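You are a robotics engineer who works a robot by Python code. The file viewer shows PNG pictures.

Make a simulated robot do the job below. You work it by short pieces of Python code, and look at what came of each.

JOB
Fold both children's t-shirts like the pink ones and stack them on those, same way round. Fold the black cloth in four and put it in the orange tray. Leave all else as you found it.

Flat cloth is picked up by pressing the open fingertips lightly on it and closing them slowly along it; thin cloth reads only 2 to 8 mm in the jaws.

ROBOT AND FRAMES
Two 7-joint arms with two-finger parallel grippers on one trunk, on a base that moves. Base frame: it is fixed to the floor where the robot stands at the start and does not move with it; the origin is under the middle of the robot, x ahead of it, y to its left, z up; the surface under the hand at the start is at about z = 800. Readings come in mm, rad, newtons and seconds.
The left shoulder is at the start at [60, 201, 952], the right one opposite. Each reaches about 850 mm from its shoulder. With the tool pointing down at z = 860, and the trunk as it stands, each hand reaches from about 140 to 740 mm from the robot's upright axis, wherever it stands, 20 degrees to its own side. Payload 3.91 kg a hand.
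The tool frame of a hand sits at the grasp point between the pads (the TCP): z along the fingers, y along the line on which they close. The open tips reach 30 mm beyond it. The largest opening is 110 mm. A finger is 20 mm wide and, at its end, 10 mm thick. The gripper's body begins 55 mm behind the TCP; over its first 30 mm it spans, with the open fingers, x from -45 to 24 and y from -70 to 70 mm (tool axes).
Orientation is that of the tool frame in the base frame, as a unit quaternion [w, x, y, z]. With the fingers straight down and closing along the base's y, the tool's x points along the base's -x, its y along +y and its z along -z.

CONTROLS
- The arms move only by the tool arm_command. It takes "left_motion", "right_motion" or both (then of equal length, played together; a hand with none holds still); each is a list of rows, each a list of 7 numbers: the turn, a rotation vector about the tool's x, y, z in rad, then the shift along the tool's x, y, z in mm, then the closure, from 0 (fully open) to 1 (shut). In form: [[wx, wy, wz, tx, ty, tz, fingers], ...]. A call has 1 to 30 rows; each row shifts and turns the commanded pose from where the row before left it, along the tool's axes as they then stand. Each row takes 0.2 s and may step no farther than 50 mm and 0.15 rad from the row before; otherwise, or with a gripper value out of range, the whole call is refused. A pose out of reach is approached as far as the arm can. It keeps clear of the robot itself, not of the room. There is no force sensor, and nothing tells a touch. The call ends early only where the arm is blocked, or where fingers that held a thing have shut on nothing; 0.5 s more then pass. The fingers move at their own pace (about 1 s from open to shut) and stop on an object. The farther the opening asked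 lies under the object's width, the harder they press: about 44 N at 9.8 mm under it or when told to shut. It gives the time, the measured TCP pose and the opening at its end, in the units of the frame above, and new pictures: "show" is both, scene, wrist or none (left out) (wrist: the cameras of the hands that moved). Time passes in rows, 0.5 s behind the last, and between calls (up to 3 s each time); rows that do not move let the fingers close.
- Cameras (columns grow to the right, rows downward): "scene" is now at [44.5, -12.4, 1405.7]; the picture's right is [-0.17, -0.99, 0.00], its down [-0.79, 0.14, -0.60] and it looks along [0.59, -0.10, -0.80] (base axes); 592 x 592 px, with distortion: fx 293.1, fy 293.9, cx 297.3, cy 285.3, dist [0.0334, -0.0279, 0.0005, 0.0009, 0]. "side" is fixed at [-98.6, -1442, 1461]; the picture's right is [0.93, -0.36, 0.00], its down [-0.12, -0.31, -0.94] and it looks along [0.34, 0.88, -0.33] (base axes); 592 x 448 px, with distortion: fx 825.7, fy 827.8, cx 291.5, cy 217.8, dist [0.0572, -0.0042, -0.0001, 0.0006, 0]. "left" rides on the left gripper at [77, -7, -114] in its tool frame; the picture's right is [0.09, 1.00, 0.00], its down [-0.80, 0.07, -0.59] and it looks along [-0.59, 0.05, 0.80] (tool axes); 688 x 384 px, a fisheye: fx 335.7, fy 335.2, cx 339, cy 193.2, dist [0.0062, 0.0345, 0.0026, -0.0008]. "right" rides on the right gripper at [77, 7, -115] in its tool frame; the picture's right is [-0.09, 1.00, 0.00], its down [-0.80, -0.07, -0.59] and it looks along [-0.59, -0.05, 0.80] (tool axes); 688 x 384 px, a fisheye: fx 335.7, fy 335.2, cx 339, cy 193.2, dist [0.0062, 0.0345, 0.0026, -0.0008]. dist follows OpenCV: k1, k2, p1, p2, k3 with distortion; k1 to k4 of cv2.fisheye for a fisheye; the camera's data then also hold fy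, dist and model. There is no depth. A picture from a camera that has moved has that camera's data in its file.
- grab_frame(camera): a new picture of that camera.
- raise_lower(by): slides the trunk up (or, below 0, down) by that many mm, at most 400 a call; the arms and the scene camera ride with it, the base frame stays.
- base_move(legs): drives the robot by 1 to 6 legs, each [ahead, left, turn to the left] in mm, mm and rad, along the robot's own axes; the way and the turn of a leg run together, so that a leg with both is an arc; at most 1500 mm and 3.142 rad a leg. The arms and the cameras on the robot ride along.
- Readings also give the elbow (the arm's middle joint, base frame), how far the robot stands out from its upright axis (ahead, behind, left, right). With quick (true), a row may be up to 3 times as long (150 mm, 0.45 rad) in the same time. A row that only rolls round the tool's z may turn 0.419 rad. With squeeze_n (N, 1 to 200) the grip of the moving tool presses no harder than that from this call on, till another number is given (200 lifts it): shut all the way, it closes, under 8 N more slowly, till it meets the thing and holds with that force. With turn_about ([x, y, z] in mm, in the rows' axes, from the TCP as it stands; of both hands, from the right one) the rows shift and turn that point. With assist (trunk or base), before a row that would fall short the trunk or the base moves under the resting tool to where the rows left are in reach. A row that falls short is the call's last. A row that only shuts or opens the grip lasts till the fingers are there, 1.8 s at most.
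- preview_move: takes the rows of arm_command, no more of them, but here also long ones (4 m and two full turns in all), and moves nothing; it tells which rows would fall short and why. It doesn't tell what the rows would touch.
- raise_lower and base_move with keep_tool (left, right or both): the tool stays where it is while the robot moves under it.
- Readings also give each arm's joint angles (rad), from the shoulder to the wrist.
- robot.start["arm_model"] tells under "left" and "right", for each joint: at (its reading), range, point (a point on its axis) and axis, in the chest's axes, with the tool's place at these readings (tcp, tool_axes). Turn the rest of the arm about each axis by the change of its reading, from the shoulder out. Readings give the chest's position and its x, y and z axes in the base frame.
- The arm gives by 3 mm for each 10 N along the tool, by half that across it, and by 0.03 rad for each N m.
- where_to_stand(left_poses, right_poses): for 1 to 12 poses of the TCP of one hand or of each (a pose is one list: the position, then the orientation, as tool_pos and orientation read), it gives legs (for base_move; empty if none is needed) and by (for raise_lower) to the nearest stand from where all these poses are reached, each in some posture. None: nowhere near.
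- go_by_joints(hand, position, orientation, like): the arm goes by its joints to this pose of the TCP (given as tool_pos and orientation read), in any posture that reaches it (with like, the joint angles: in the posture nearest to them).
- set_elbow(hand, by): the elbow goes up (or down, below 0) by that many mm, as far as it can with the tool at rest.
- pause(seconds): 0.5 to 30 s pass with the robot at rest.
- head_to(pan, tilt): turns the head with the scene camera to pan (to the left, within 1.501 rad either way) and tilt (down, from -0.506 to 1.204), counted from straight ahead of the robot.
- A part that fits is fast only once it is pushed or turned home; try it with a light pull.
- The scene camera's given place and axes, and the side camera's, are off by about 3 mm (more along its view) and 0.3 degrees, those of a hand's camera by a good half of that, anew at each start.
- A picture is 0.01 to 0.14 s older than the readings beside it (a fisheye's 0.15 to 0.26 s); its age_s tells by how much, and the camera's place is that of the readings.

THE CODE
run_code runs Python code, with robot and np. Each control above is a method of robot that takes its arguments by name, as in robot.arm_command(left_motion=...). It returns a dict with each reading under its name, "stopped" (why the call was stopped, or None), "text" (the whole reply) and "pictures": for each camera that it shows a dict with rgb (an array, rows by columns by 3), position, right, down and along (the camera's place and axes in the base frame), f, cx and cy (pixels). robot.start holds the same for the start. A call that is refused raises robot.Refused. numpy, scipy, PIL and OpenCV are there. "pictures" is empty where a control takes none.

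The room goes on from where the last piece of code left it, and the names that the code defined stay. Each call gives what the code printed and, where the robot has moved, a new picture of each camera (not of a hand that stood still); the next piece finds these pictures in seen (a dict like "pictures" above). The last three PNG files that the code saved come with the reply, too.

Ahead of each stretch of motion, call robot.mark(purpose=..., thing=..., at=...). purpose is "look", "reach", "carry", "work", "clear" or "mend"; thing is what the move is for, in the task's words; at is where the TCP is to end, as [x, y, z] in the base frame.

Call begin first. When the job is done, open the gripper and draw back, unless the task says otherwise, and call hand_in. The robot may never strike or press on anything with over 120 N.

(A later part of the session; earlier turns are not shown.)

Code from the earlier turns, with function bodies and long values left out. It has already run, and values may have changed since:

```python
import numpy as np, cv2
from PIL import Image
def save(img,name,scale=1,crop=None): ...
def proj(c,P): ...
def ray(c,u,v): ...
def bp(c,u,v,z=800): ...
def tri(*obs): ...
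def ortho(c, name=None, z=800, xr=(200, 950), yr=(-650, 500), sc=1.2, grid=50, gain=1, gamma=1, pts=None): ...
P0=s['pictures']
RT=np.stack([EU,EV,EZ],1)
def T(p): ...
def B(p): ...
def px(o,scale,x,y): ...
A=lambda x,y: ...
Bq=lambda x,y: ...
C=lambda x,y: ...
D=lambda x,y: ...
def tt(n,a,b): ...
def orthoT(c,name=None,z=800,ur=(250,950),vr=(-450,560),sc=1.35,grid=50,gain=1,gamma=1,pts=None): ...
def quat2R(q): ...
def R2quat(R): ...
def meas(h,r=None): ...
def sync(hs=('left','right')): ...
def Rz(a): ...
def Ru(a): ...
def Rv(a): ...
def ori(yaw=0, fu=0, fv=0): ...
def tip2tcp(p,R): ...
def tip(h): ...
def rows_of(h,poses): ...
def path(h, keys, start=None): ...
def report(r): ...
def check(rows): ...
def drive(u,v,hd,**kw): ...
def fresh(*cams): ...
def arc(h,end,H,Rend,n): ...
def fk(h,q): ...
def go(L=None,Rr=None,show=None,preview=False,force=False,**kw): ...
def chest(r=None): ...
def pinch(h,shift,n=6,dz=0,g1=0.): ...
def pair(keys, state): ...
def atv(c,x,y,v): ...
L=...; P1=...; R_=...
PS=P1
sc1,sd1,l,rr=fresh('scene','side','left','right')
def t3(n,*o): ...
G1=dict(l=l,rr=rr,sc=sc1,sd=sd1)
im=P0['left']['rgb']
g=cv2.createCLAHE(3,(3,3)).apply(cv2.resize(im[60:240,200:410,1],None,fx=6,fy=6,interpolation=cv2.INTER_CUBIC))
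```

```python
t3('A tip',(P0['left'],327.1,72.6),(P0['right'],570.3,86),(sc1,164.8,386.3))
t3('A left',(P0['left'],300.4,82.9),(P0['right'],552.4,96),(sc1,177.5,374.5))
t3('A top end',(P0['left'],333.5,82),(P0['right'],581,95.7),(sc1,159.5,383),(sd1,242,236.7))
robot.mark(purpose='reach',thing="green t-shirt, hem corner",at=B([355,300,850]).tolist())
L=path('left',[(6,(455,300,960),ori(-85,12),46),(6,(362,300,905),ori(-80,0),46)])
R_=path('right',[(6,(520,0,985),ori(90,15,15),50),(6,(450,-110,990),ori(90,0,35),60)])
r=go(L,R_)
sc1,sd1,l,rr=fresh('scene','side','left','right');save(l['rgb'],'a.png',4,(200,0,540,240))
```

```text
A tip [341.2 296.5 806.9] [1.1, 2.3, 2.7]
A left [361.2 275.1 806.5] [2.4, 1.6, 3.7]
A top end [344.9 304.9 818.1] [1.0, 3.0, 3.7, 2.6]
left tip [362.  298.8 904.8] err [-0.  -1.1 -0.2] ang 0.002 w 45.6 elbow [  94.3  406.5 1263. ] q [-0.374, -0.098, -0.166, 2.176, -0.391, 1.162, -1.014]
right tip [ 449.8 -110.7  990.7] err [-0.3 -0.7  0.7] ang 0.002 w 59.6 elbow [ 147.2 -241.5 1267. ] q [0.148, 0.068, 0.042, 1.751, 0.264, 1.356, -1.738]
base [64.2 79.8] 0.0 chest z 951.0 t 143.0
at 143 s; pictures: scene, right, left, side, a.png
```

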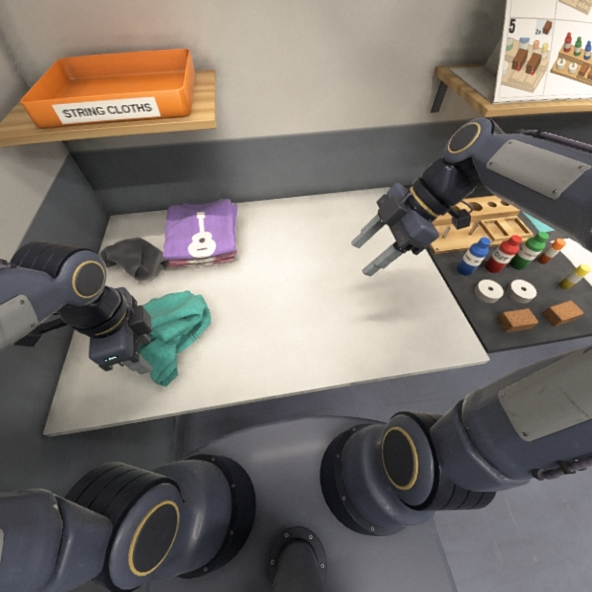

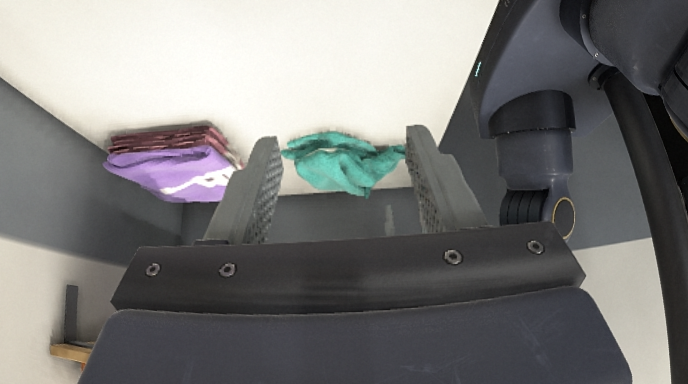

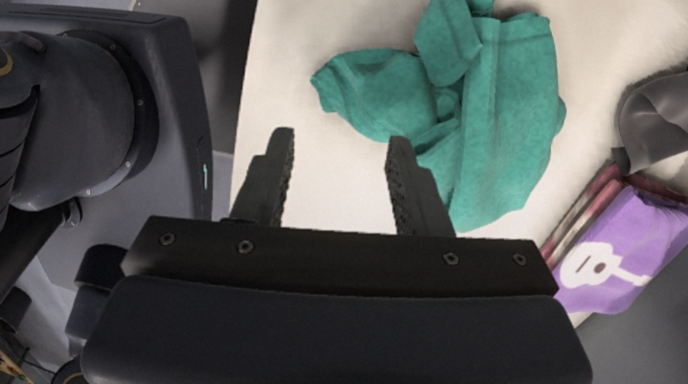

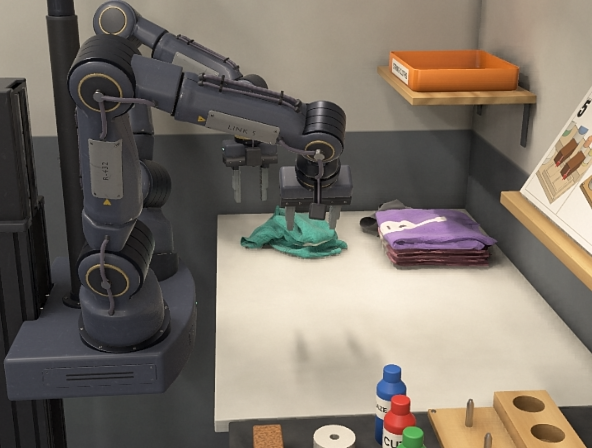

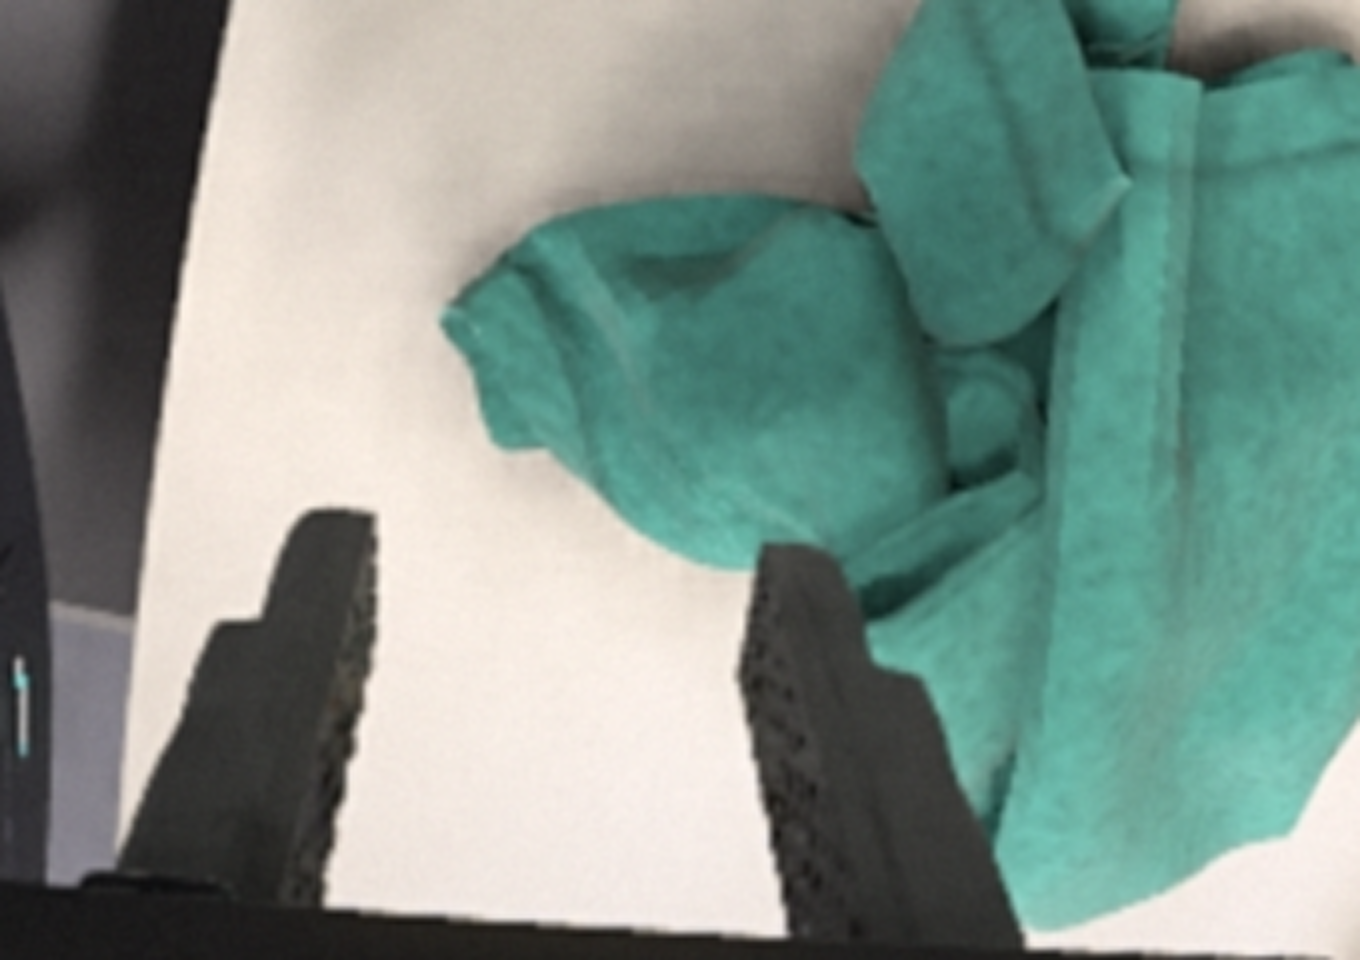

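```python
def enh(img,name,crop,scale,sig=12,k=3.5):
    g=img[crop[1]:crop[3],crop[0]:crop[2]].astype(np.float32).mean(2)
    g=cv2.resize(g,None,fx=scale,fy=scale,interpolation=cv2.INTER_CUBIC)
    b=cv2.GaussianBlur(g,(0,0),sig*scale/4)
    o=np.clip(128+k*128*(g-b)/(b+15)+0.35*(b-110),0,255).astype(np.uint8)
    Image.fromarray(o).save(name)
fr=[fresh('left')[0]['rgb'].astype(np.float32) for i in range(4)];print(np.abs(fr[0]-fr[1]).mean())
enh(np.mean(fr,0),'a.png',(300,0,570,240),5)
enh(G1['sc']['rgb'],'b.png',(105,282,222,392),10,sig=20)
enh(P0['right']['rgb'],'c.png',(485,75,615,200),9,sig=20)
```

```text
4.4175925
at 143 s; pictures: a.png, b.png, c.png
```

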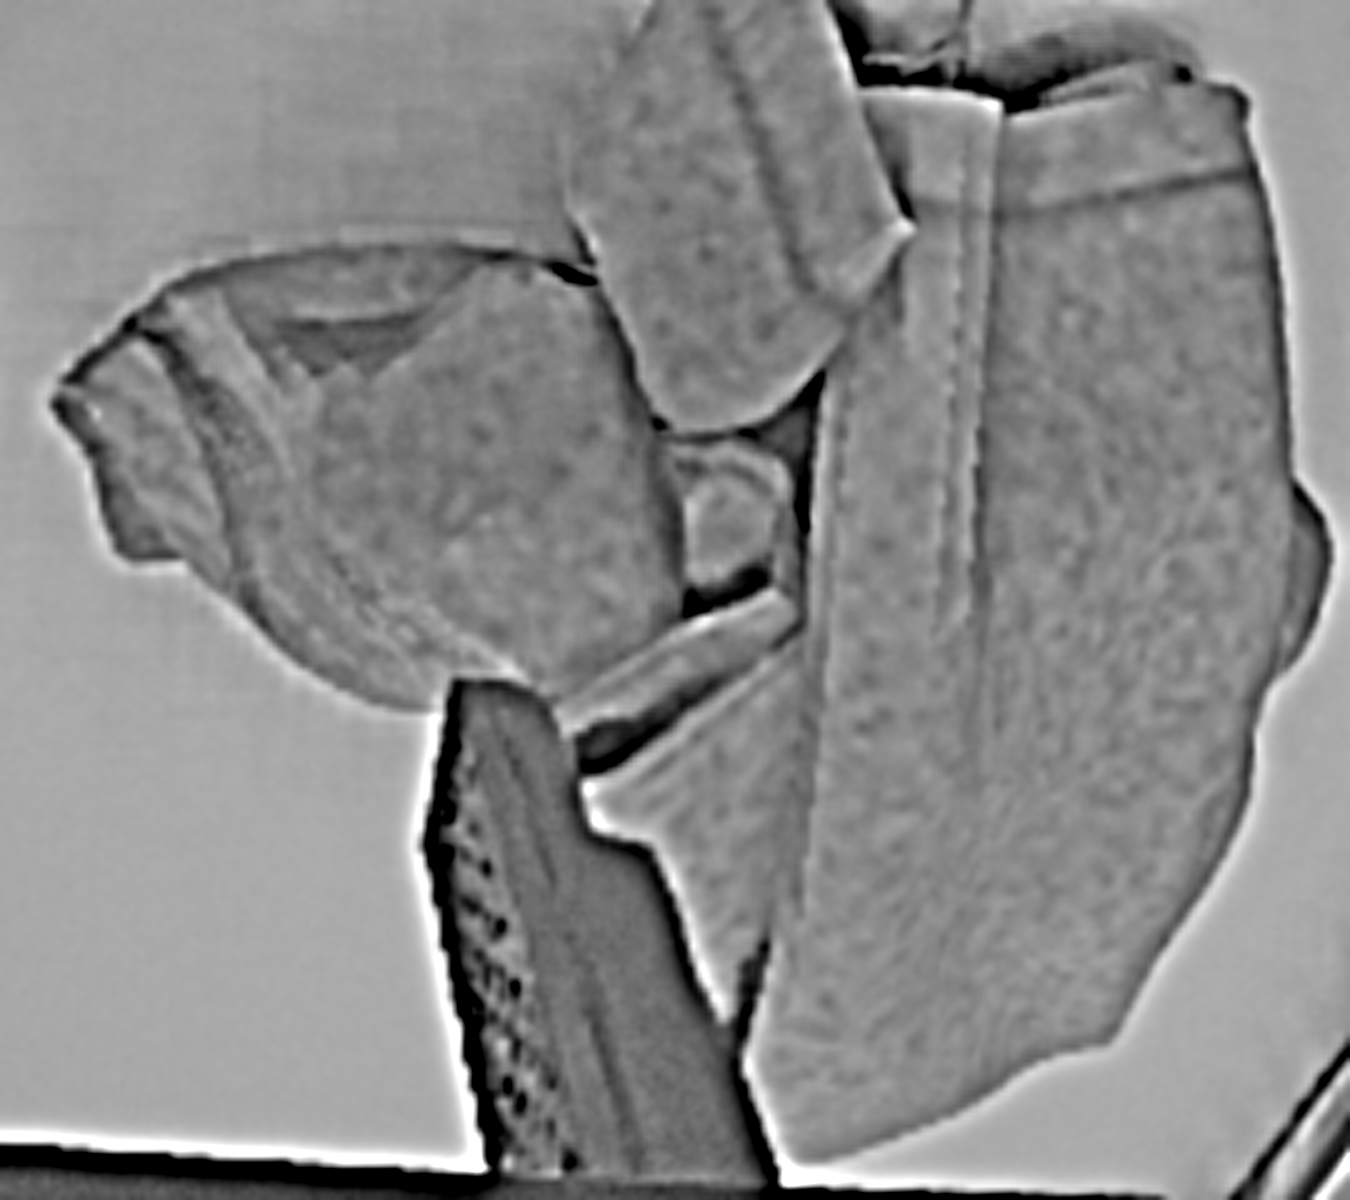

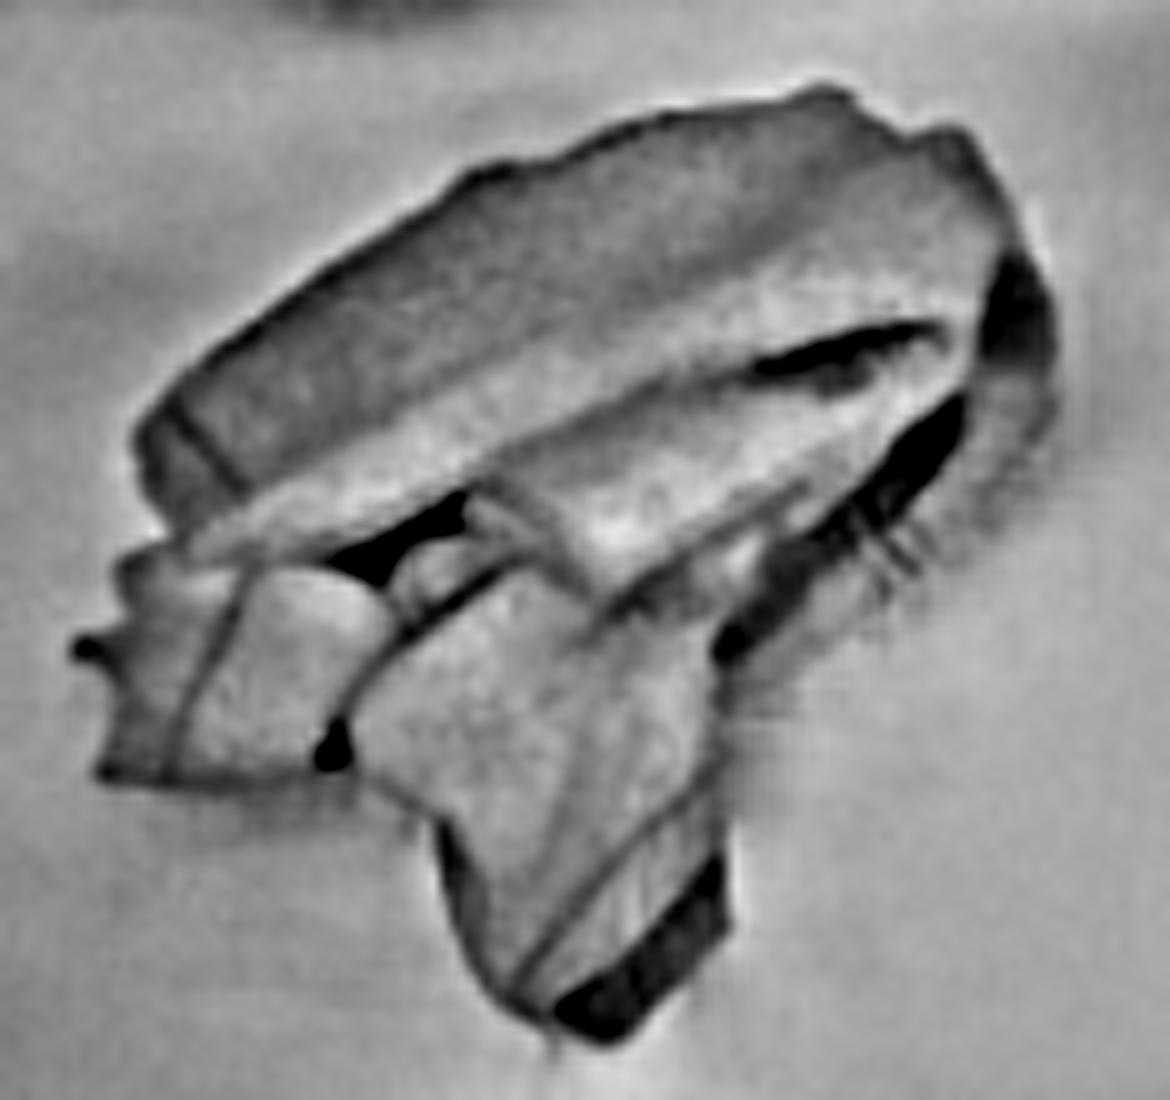

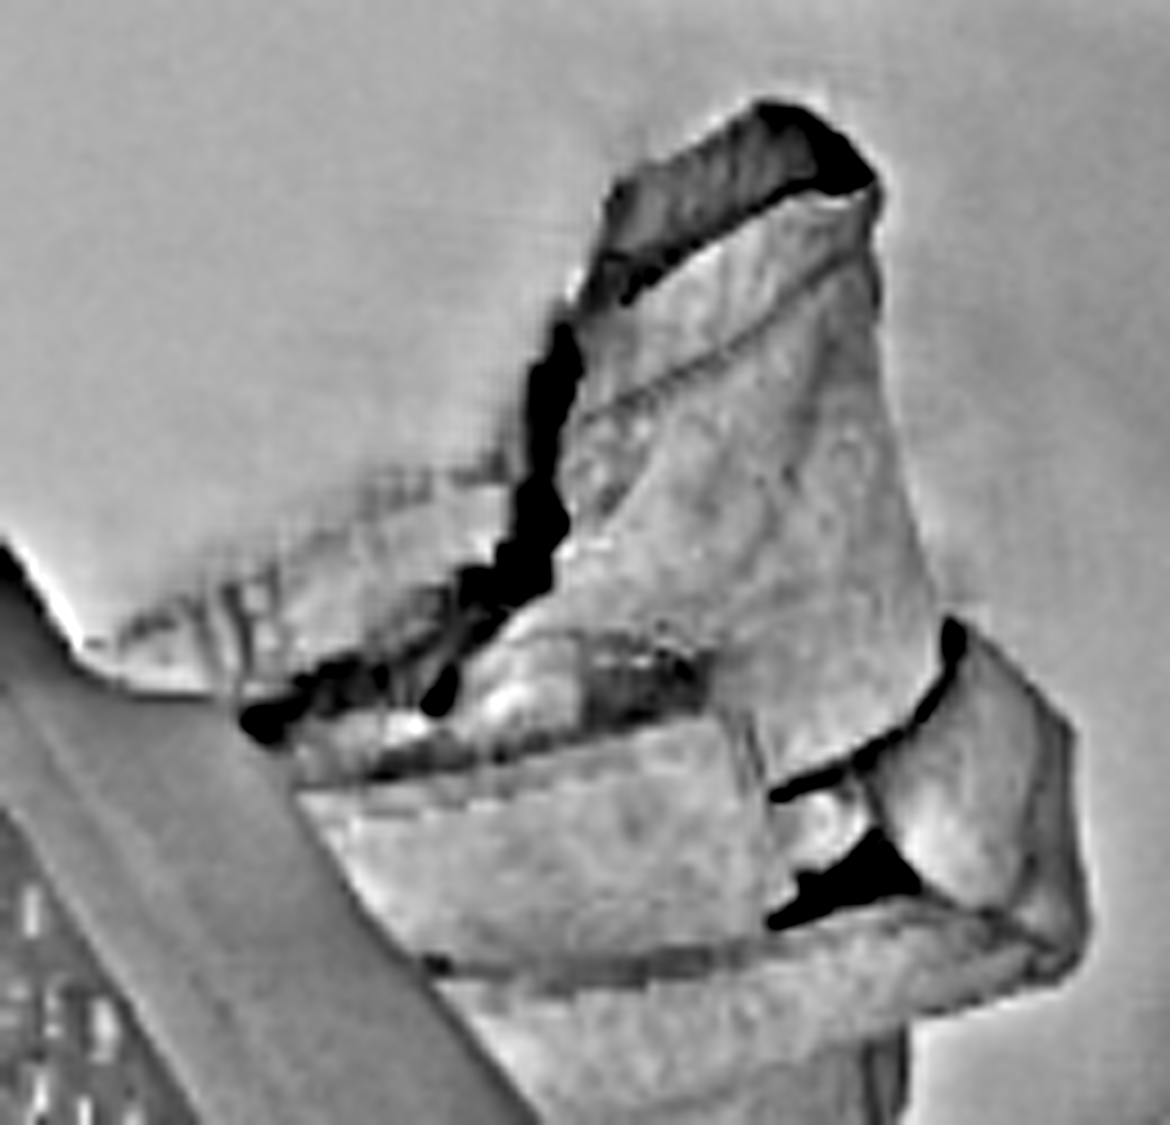

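```python
Ra=Rz(-40)@ori(0,0,3);dn=np.array([.64,.77,0])
L=path('left',[(5,(360,307,845),Ra,46),(4,(360,307,800),None,None)])
go(L)
robot.mark(purpose='work',thing="green t-shirt: lift it open",at=B([470,60,1330]).tolist())
r=go(pinch('left',dn*10,n=6))
l,=fresh('left');save(l['rgb'],'a.png',4,(200,0,540,240))
```

```text
left tip [360.1 305.9 803. ] err [-0.1 -1.   3. ] ang 0.006 w 46.0 elbow [ 161.6  386.4 1270. ] q [-0.257, 0.112, -0.209, 2.382, -0.578, 0.714, -0.201]
right tip [ 449.8 -110.7  990.7] err [-0.3 -0.7  0.7] ang 0.002 w 59.6 elbow [ 147.2 -241.5 1267. ] q [0.147, 0.07, 0.042, 1.751, 0.262, 1.354, -1.737]
base [64.2 79.8] 0.0 chest z 951.2 t 145.3
left tip [367.7 313.7 803.5] err [ 1.1 -1.   3.4] ang 0.008 w 7.2 elbow [ 164.8  386.3 1270. ] q [-0.237, 0.12, -0.22, 2.36, -0.578, 0.714, -0.232]
right tip [ 449.9 -110.9  990.2] err [-0.1 -0.9  0.2] ang 0.002 w 59.6 elbow [ 148.2 -241.2 1267. ] q [0.148, 0.07, 0.042, 1.751, 0.262, 1.354, -1.737]
base [64.2 79.8] 0.0 chest z 951.1 t 147.1
at 147 s; pictures: scene, left, side, a.png
```

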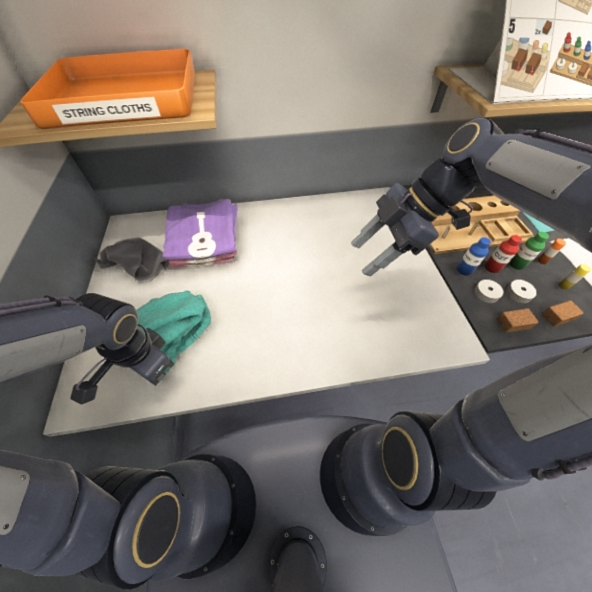

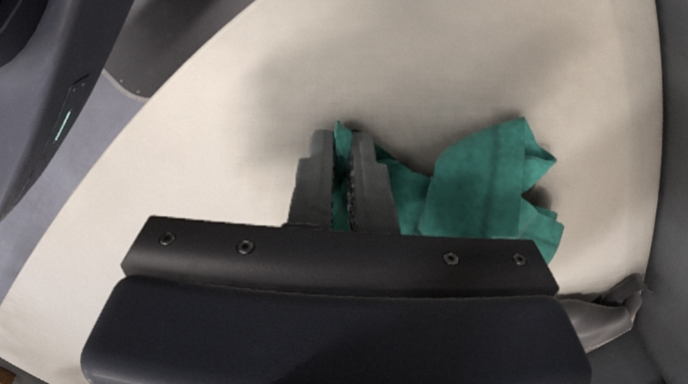

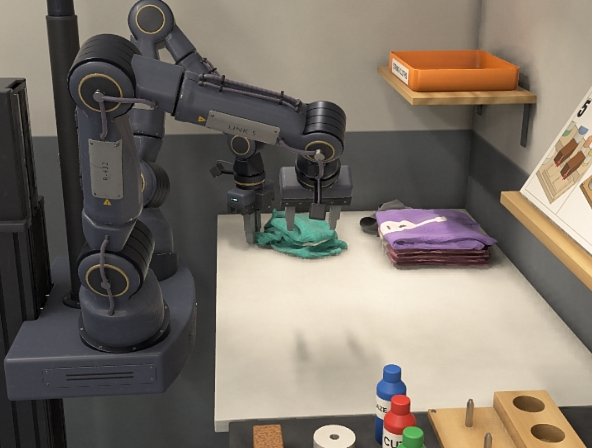

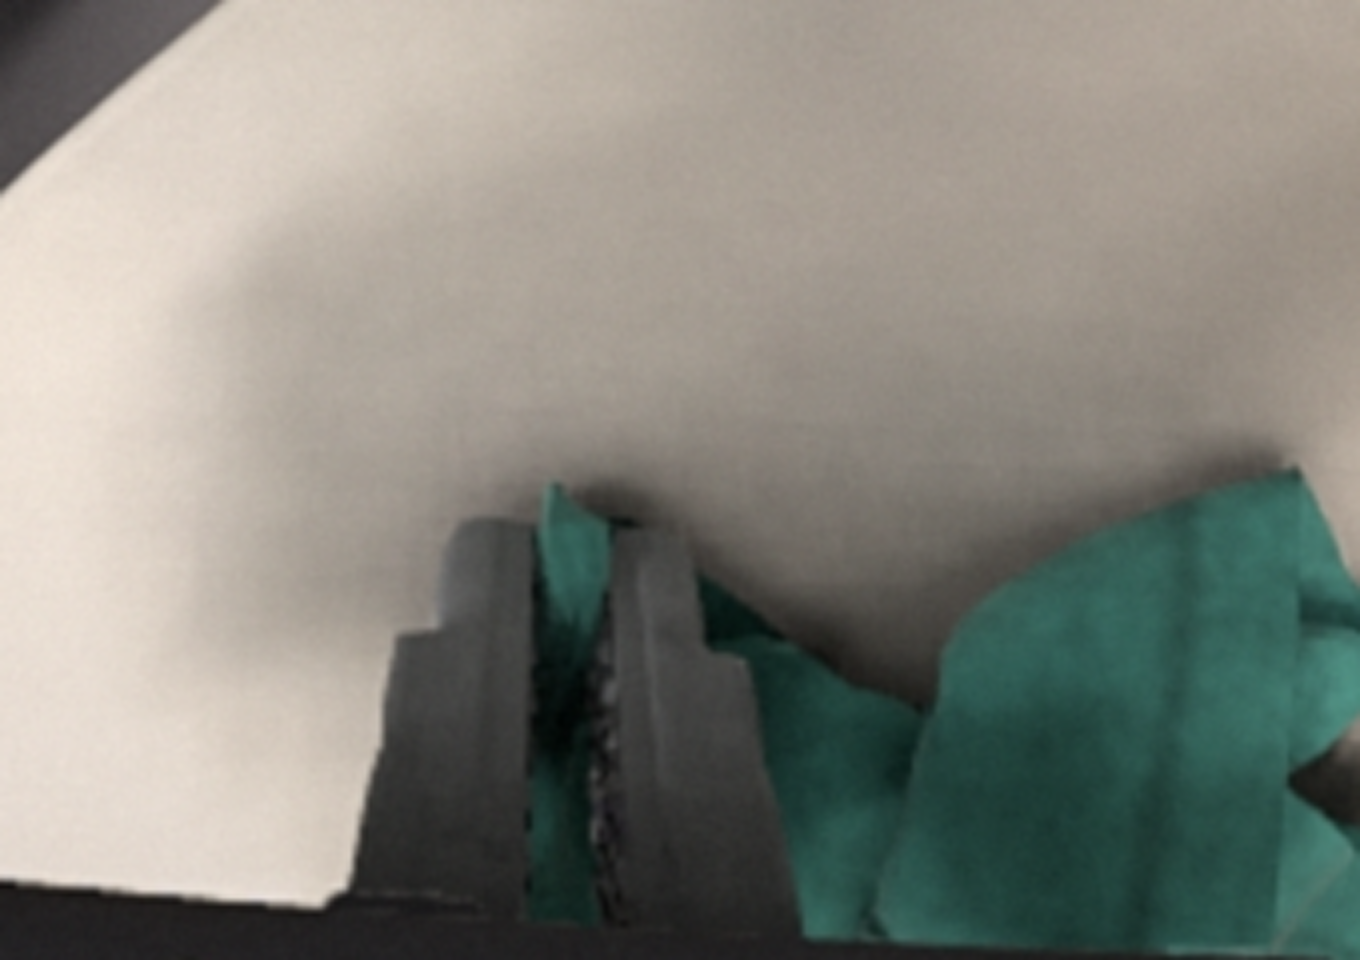

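```python
L=path('left',[(4,(390,300,880),None,None),(7,(460,215,1090),Rv(-25)@Rz(-15)@ori(0,0,0),None)])
go(L)
r=drive(64,-20,0)
L=path('left',[(10,(540,70,1385),ori(0,68,0),None)])
go(L,preview=True)
r=go(L)
sc1,sd1,l,rr=fresh('scene','side','left','right');save(sd1['rgb'],'a.png',3,(220,0,460,340))
```

```text
left tip [ 459.5  214.2 1090. ] err [-0.4 -0.8  0. ] ang 0.006 w 6.0 elbow [ 112.2  402.3 1266. ] q [-0.489, -0.042, 0.164, 1.705, -0.534, 1.344, 0.396]
right tip [ 450.1 -110.9  990.3] err [ 0.  -0.9  0.3] ang 0.002 w 59.6 elbow [ 147.3 -241.5 1267. ] q [0.148, 0.07, 0.042, 1.751, 0.262, 1.354, -1.737]
base [64.2 79.8] -0.1 chest z 951.0 t 154.1
left tip [ 459.6  115.6 1089.6] err [0. 0. 0.] ang 0.000 w 6.0 elbow [ 111.8  303.2 1266. ] q [-0.49, -0.044, 0.166, 1.71, -0.543, 1.339, 0.408]
right tip [ 450.  -209.8  990.2] err [0. 0. 0.] ang 0.000 w 59.6 elbow [ 147.8 -340.3 1267. ] q [0.148, 0.07, 0.042, 1.751, 0.262, 1.354, -1.737]
base [ 63.9 -20.7] -0.1 chest z 951.0 t 155.8
left 10 rows; max (29.5, 0.079)
every row is in reach
left tip [ 540.3   69.4 1384.6] err [ 0.3 -0.6 -0.3] ang 0.003 w 6.0 elbow [ 170.   260.8 1277. ] q [-0.695, 0.173, 0.353, 1.014, -1.133, 1.354, 0.672]
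right tip [ 450.1 -209.9  990.2] err [ 0.  -0.1  0. ] ang 0.000 w 59.6 elbow [ 147.8 -340.3 1267. ] q [0.147, 0.068, 0.042, 1.751, 0.262, 1.354, -1.737]
base [ 63.9 -20.8] -0.1 chest z 951.0 t 158.7
at 159 s; pictures: scene, right, left, side, a.png
```

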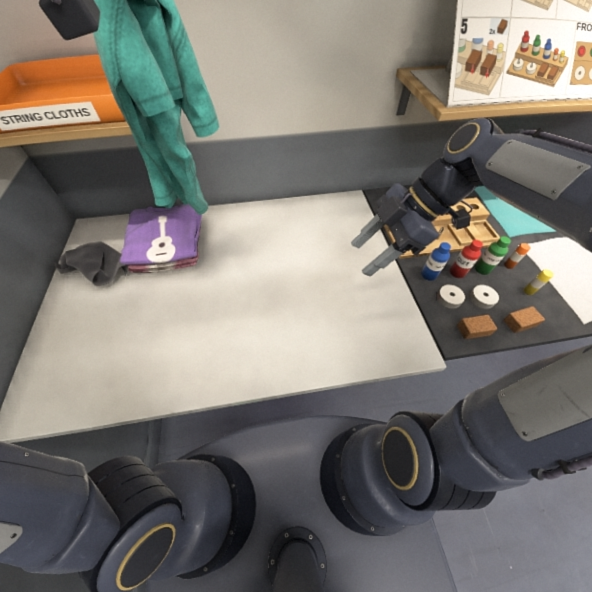

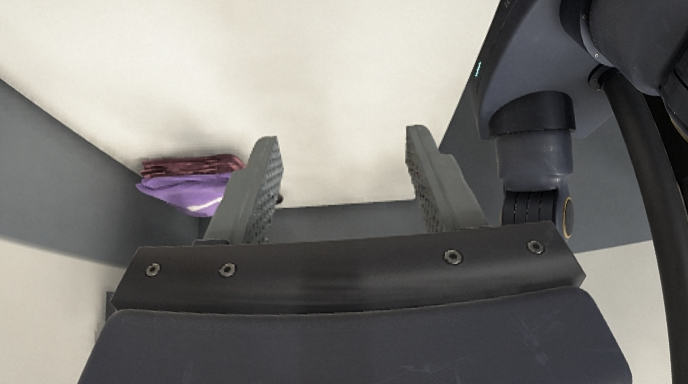

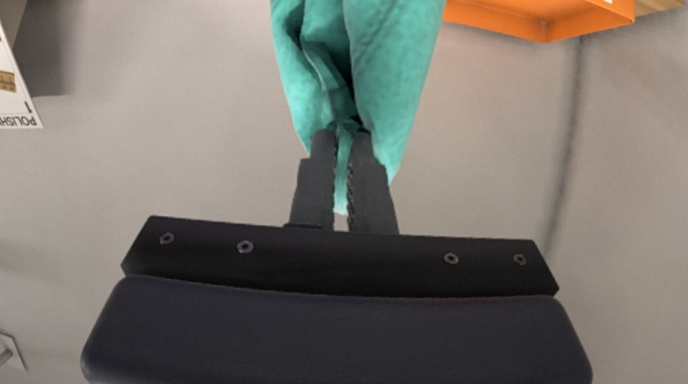

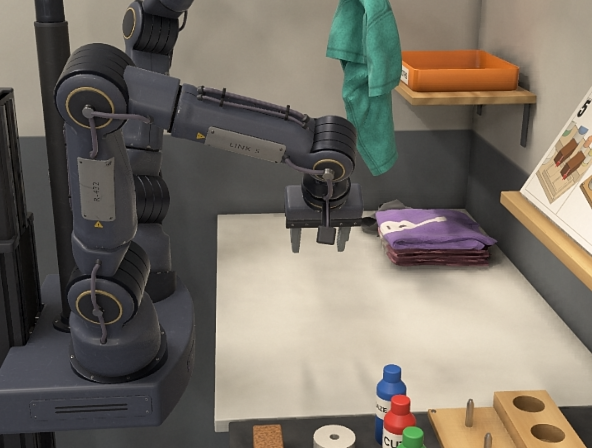

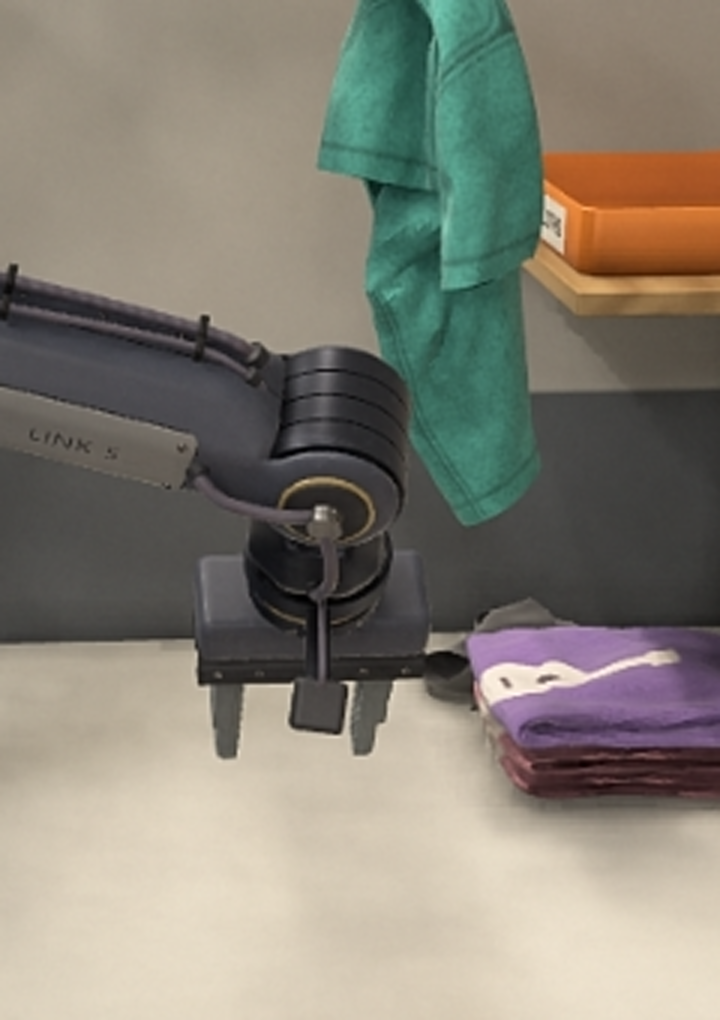

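```python
def avg(cam,n=4):
    fs=[fresh(cam)[0] for i in range(n)];c=dict(fs[0]);c['rgb']=np.mean([f['rgb'] for f in fs],0).round().astype(np.uint8);return c
sc1,sd1=avg('scene'),avg('side')
save(sc1['rgb'],'a.png',5.5,(75,0,245,225));save(sd1['rgb'],'b.png',6.5,(310,0,420,190));enh(sc1['rgb'],'c.png',(115,90,225,225),9,sig=16)
```

```text
at 161 s; pictures: a.png, b.png, c.png
```

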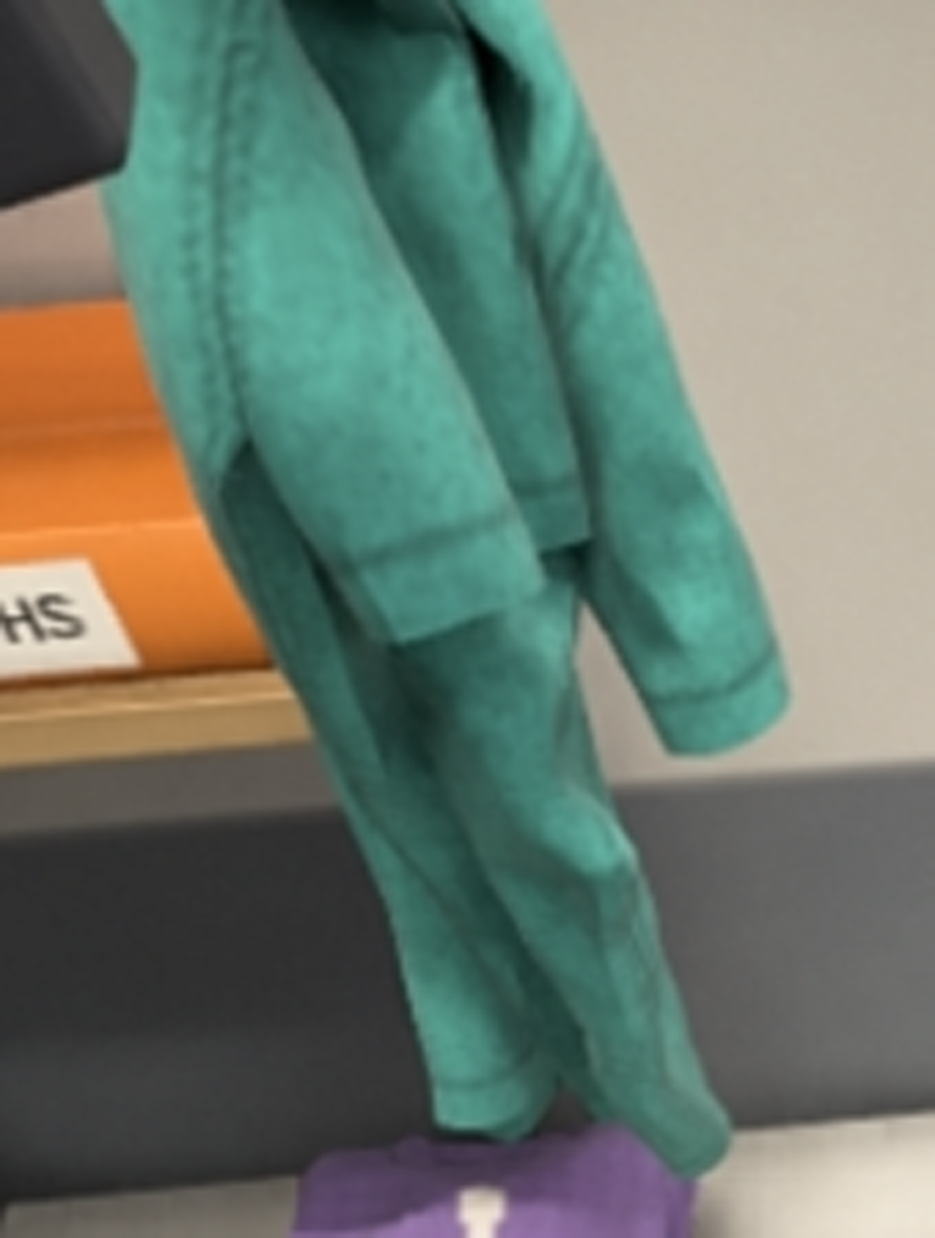

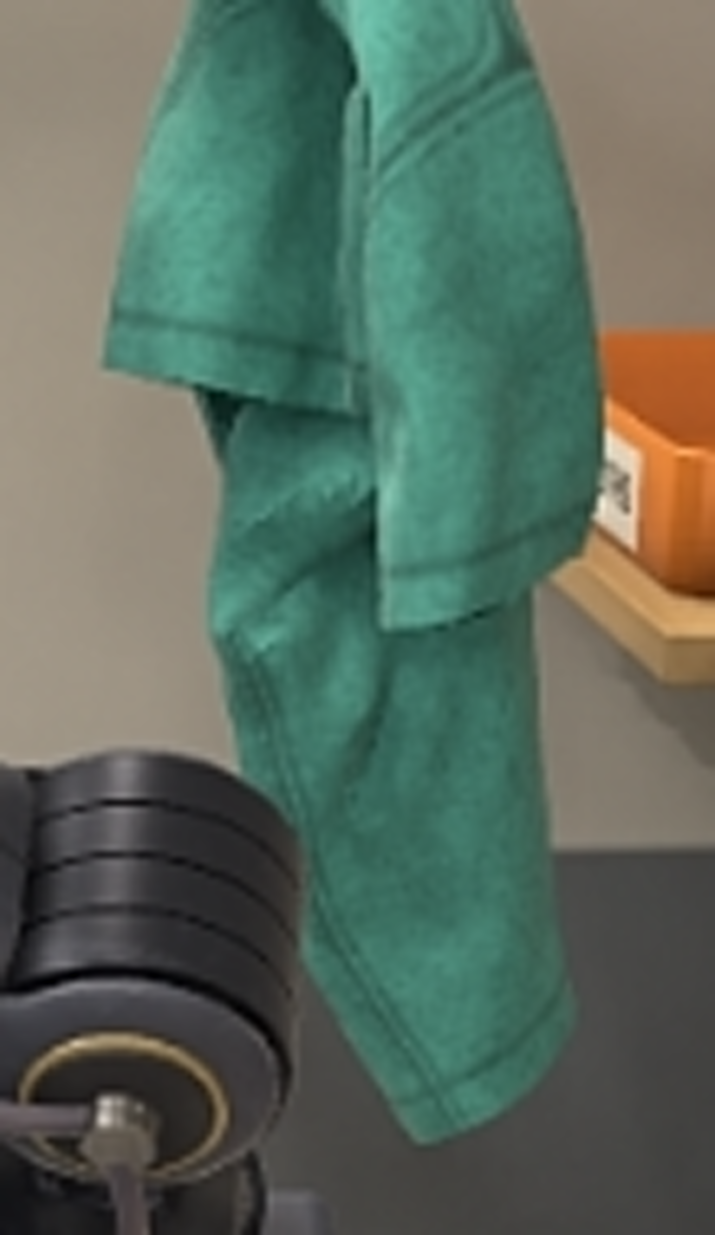

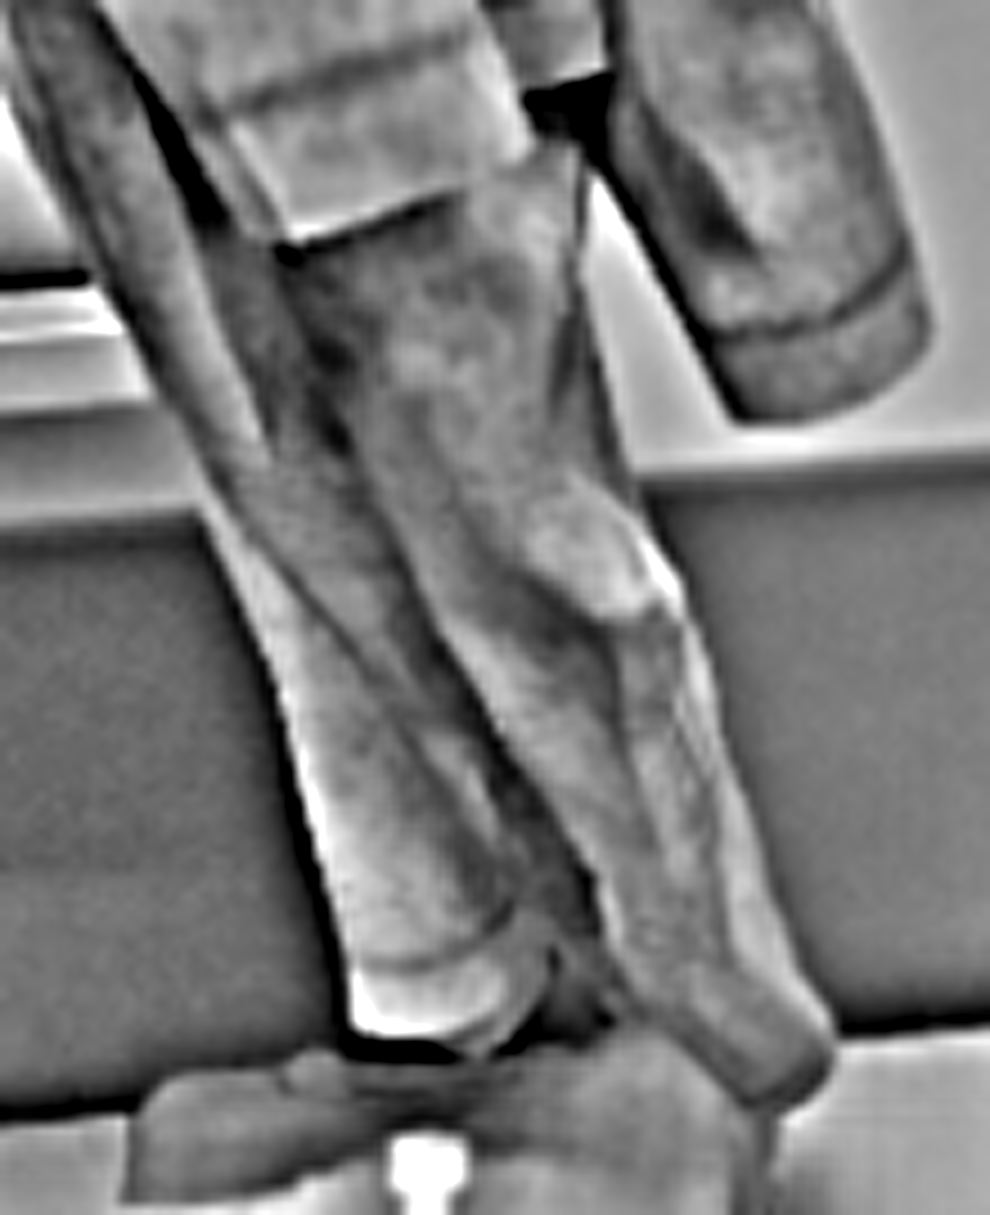

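```python
t3('hem R low',(sd1,375.3,175.3),(sc1,200.5,213.3))
t3('hem R seam',(sd1,380,173.3),(sc1,207,209))
t3('sleeve1 corner',(sd1,326,56),(sc1,147.5,116.3))
t3('sleeve1 corner b',(sd1,326,56),(sc1,173.5,107))
t3('sleeve2',(sd1,368.7,96.3),(sc1,197,136.5))
t3('kink',(sd1,344,97),(sc1,188,158))
for u in (540,560,580,600,620):
    d=ray(sc1,167.5,207)@RT;o=sc1['position']@RT;print((o+d*(u-o[0])/d[0]).round())
l=avg('left');save(l['rgb'],'a.png',5,(240,0,470,230))
```

```text
hem R low [ 595.6   76.2 1019.9] [2.6, 2.6]
hem R seam [ 600.8   62.5 1026.4] [1.1, 1.1]
sleeve1 corner [ 497.2   76.6 1244.1] [1.6, 1.6]
sleeve1 corner b [ 493.7   43.8 1250.9] [3.7, 3.7]
sleeve2 [ 571.    39.  1178.9] [3.3, 3.3]
kink [ 527.6   52.7 1173.6] [0.9, 0.9]
[ 540.  113. 1087.]
[ 560.  119. 1072.]
[ 580.  126. 1057.]
[ 600.  133. 1043.]
[ 620.  140. 1028.]
at 161 s; pictures: a.png
```

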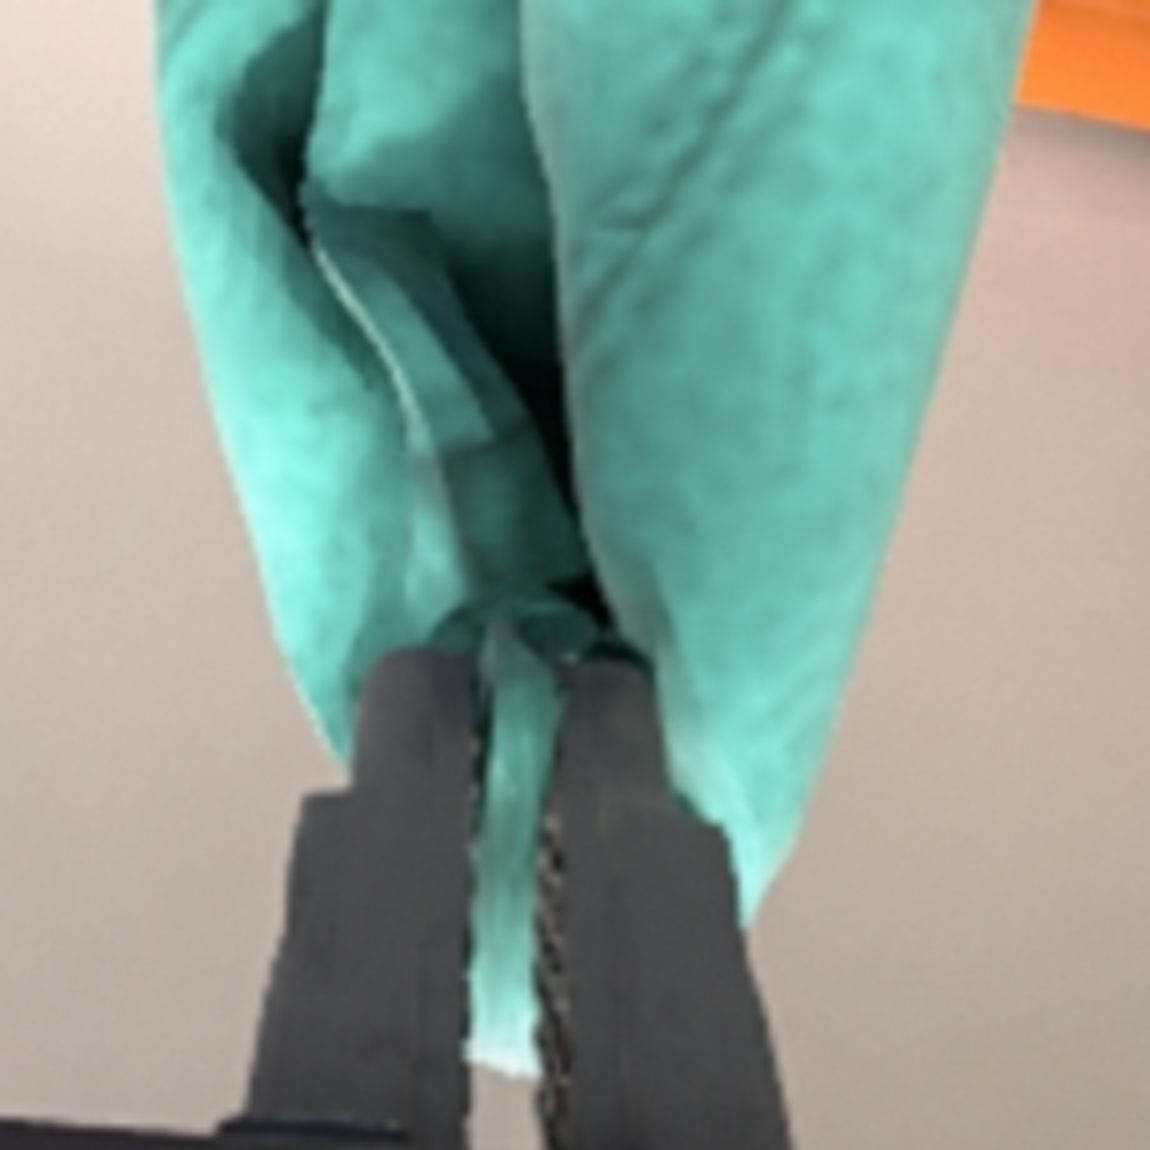

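```python
robot.mark(purpose='work',thing="green t-shirt: lay it out lengthwise",at=B([745,-80,860]).tolist())
L=path('left',[(8,(415,-30,1205),ori(0,38,0),None),(3,(440,-45,1160),ori(0,38,0),None),(14,(765,-80,850),ori(0,55,0),None)])
go(L,preview=True)
r=go(L)
sc1,sd1,rr=avg('scene'),avg('side'),avg('right')
save(sd1['rgb'],'a.png',4.5,(220,180,520,380));orthoT(sc1,'b.png',z=820,ur=(300,900),vr=(-300,200),sc=2,grid=25)
```

```text
left 25 rows; max (44.3, 0.065)
every row is in reach
left tip [764.6 -80.1 850.3] err [-0.4 -0.2  0.4] ang 0.005 w 6.0 elbow [ 382.5  102.8 1156. ] q [-0.506, 1.061, 0.028, 1.3, -1.681, 0.641, 1.733]
right tip [ 450.  -210.4  990.1] err [-0.  -0.6 -0.1] ang 0.000 w 59.6 elbow [ 146.8 -340.6 1267. ] q [0.148, 0.066, 0.042, 1.754, 0.262, 1.353, -1.738]
base [ 63.9 -20.8] -0.1 chest z 951.5 t 167.1
at 167 s; pictures: scene, left, side, a.png, b.png
```

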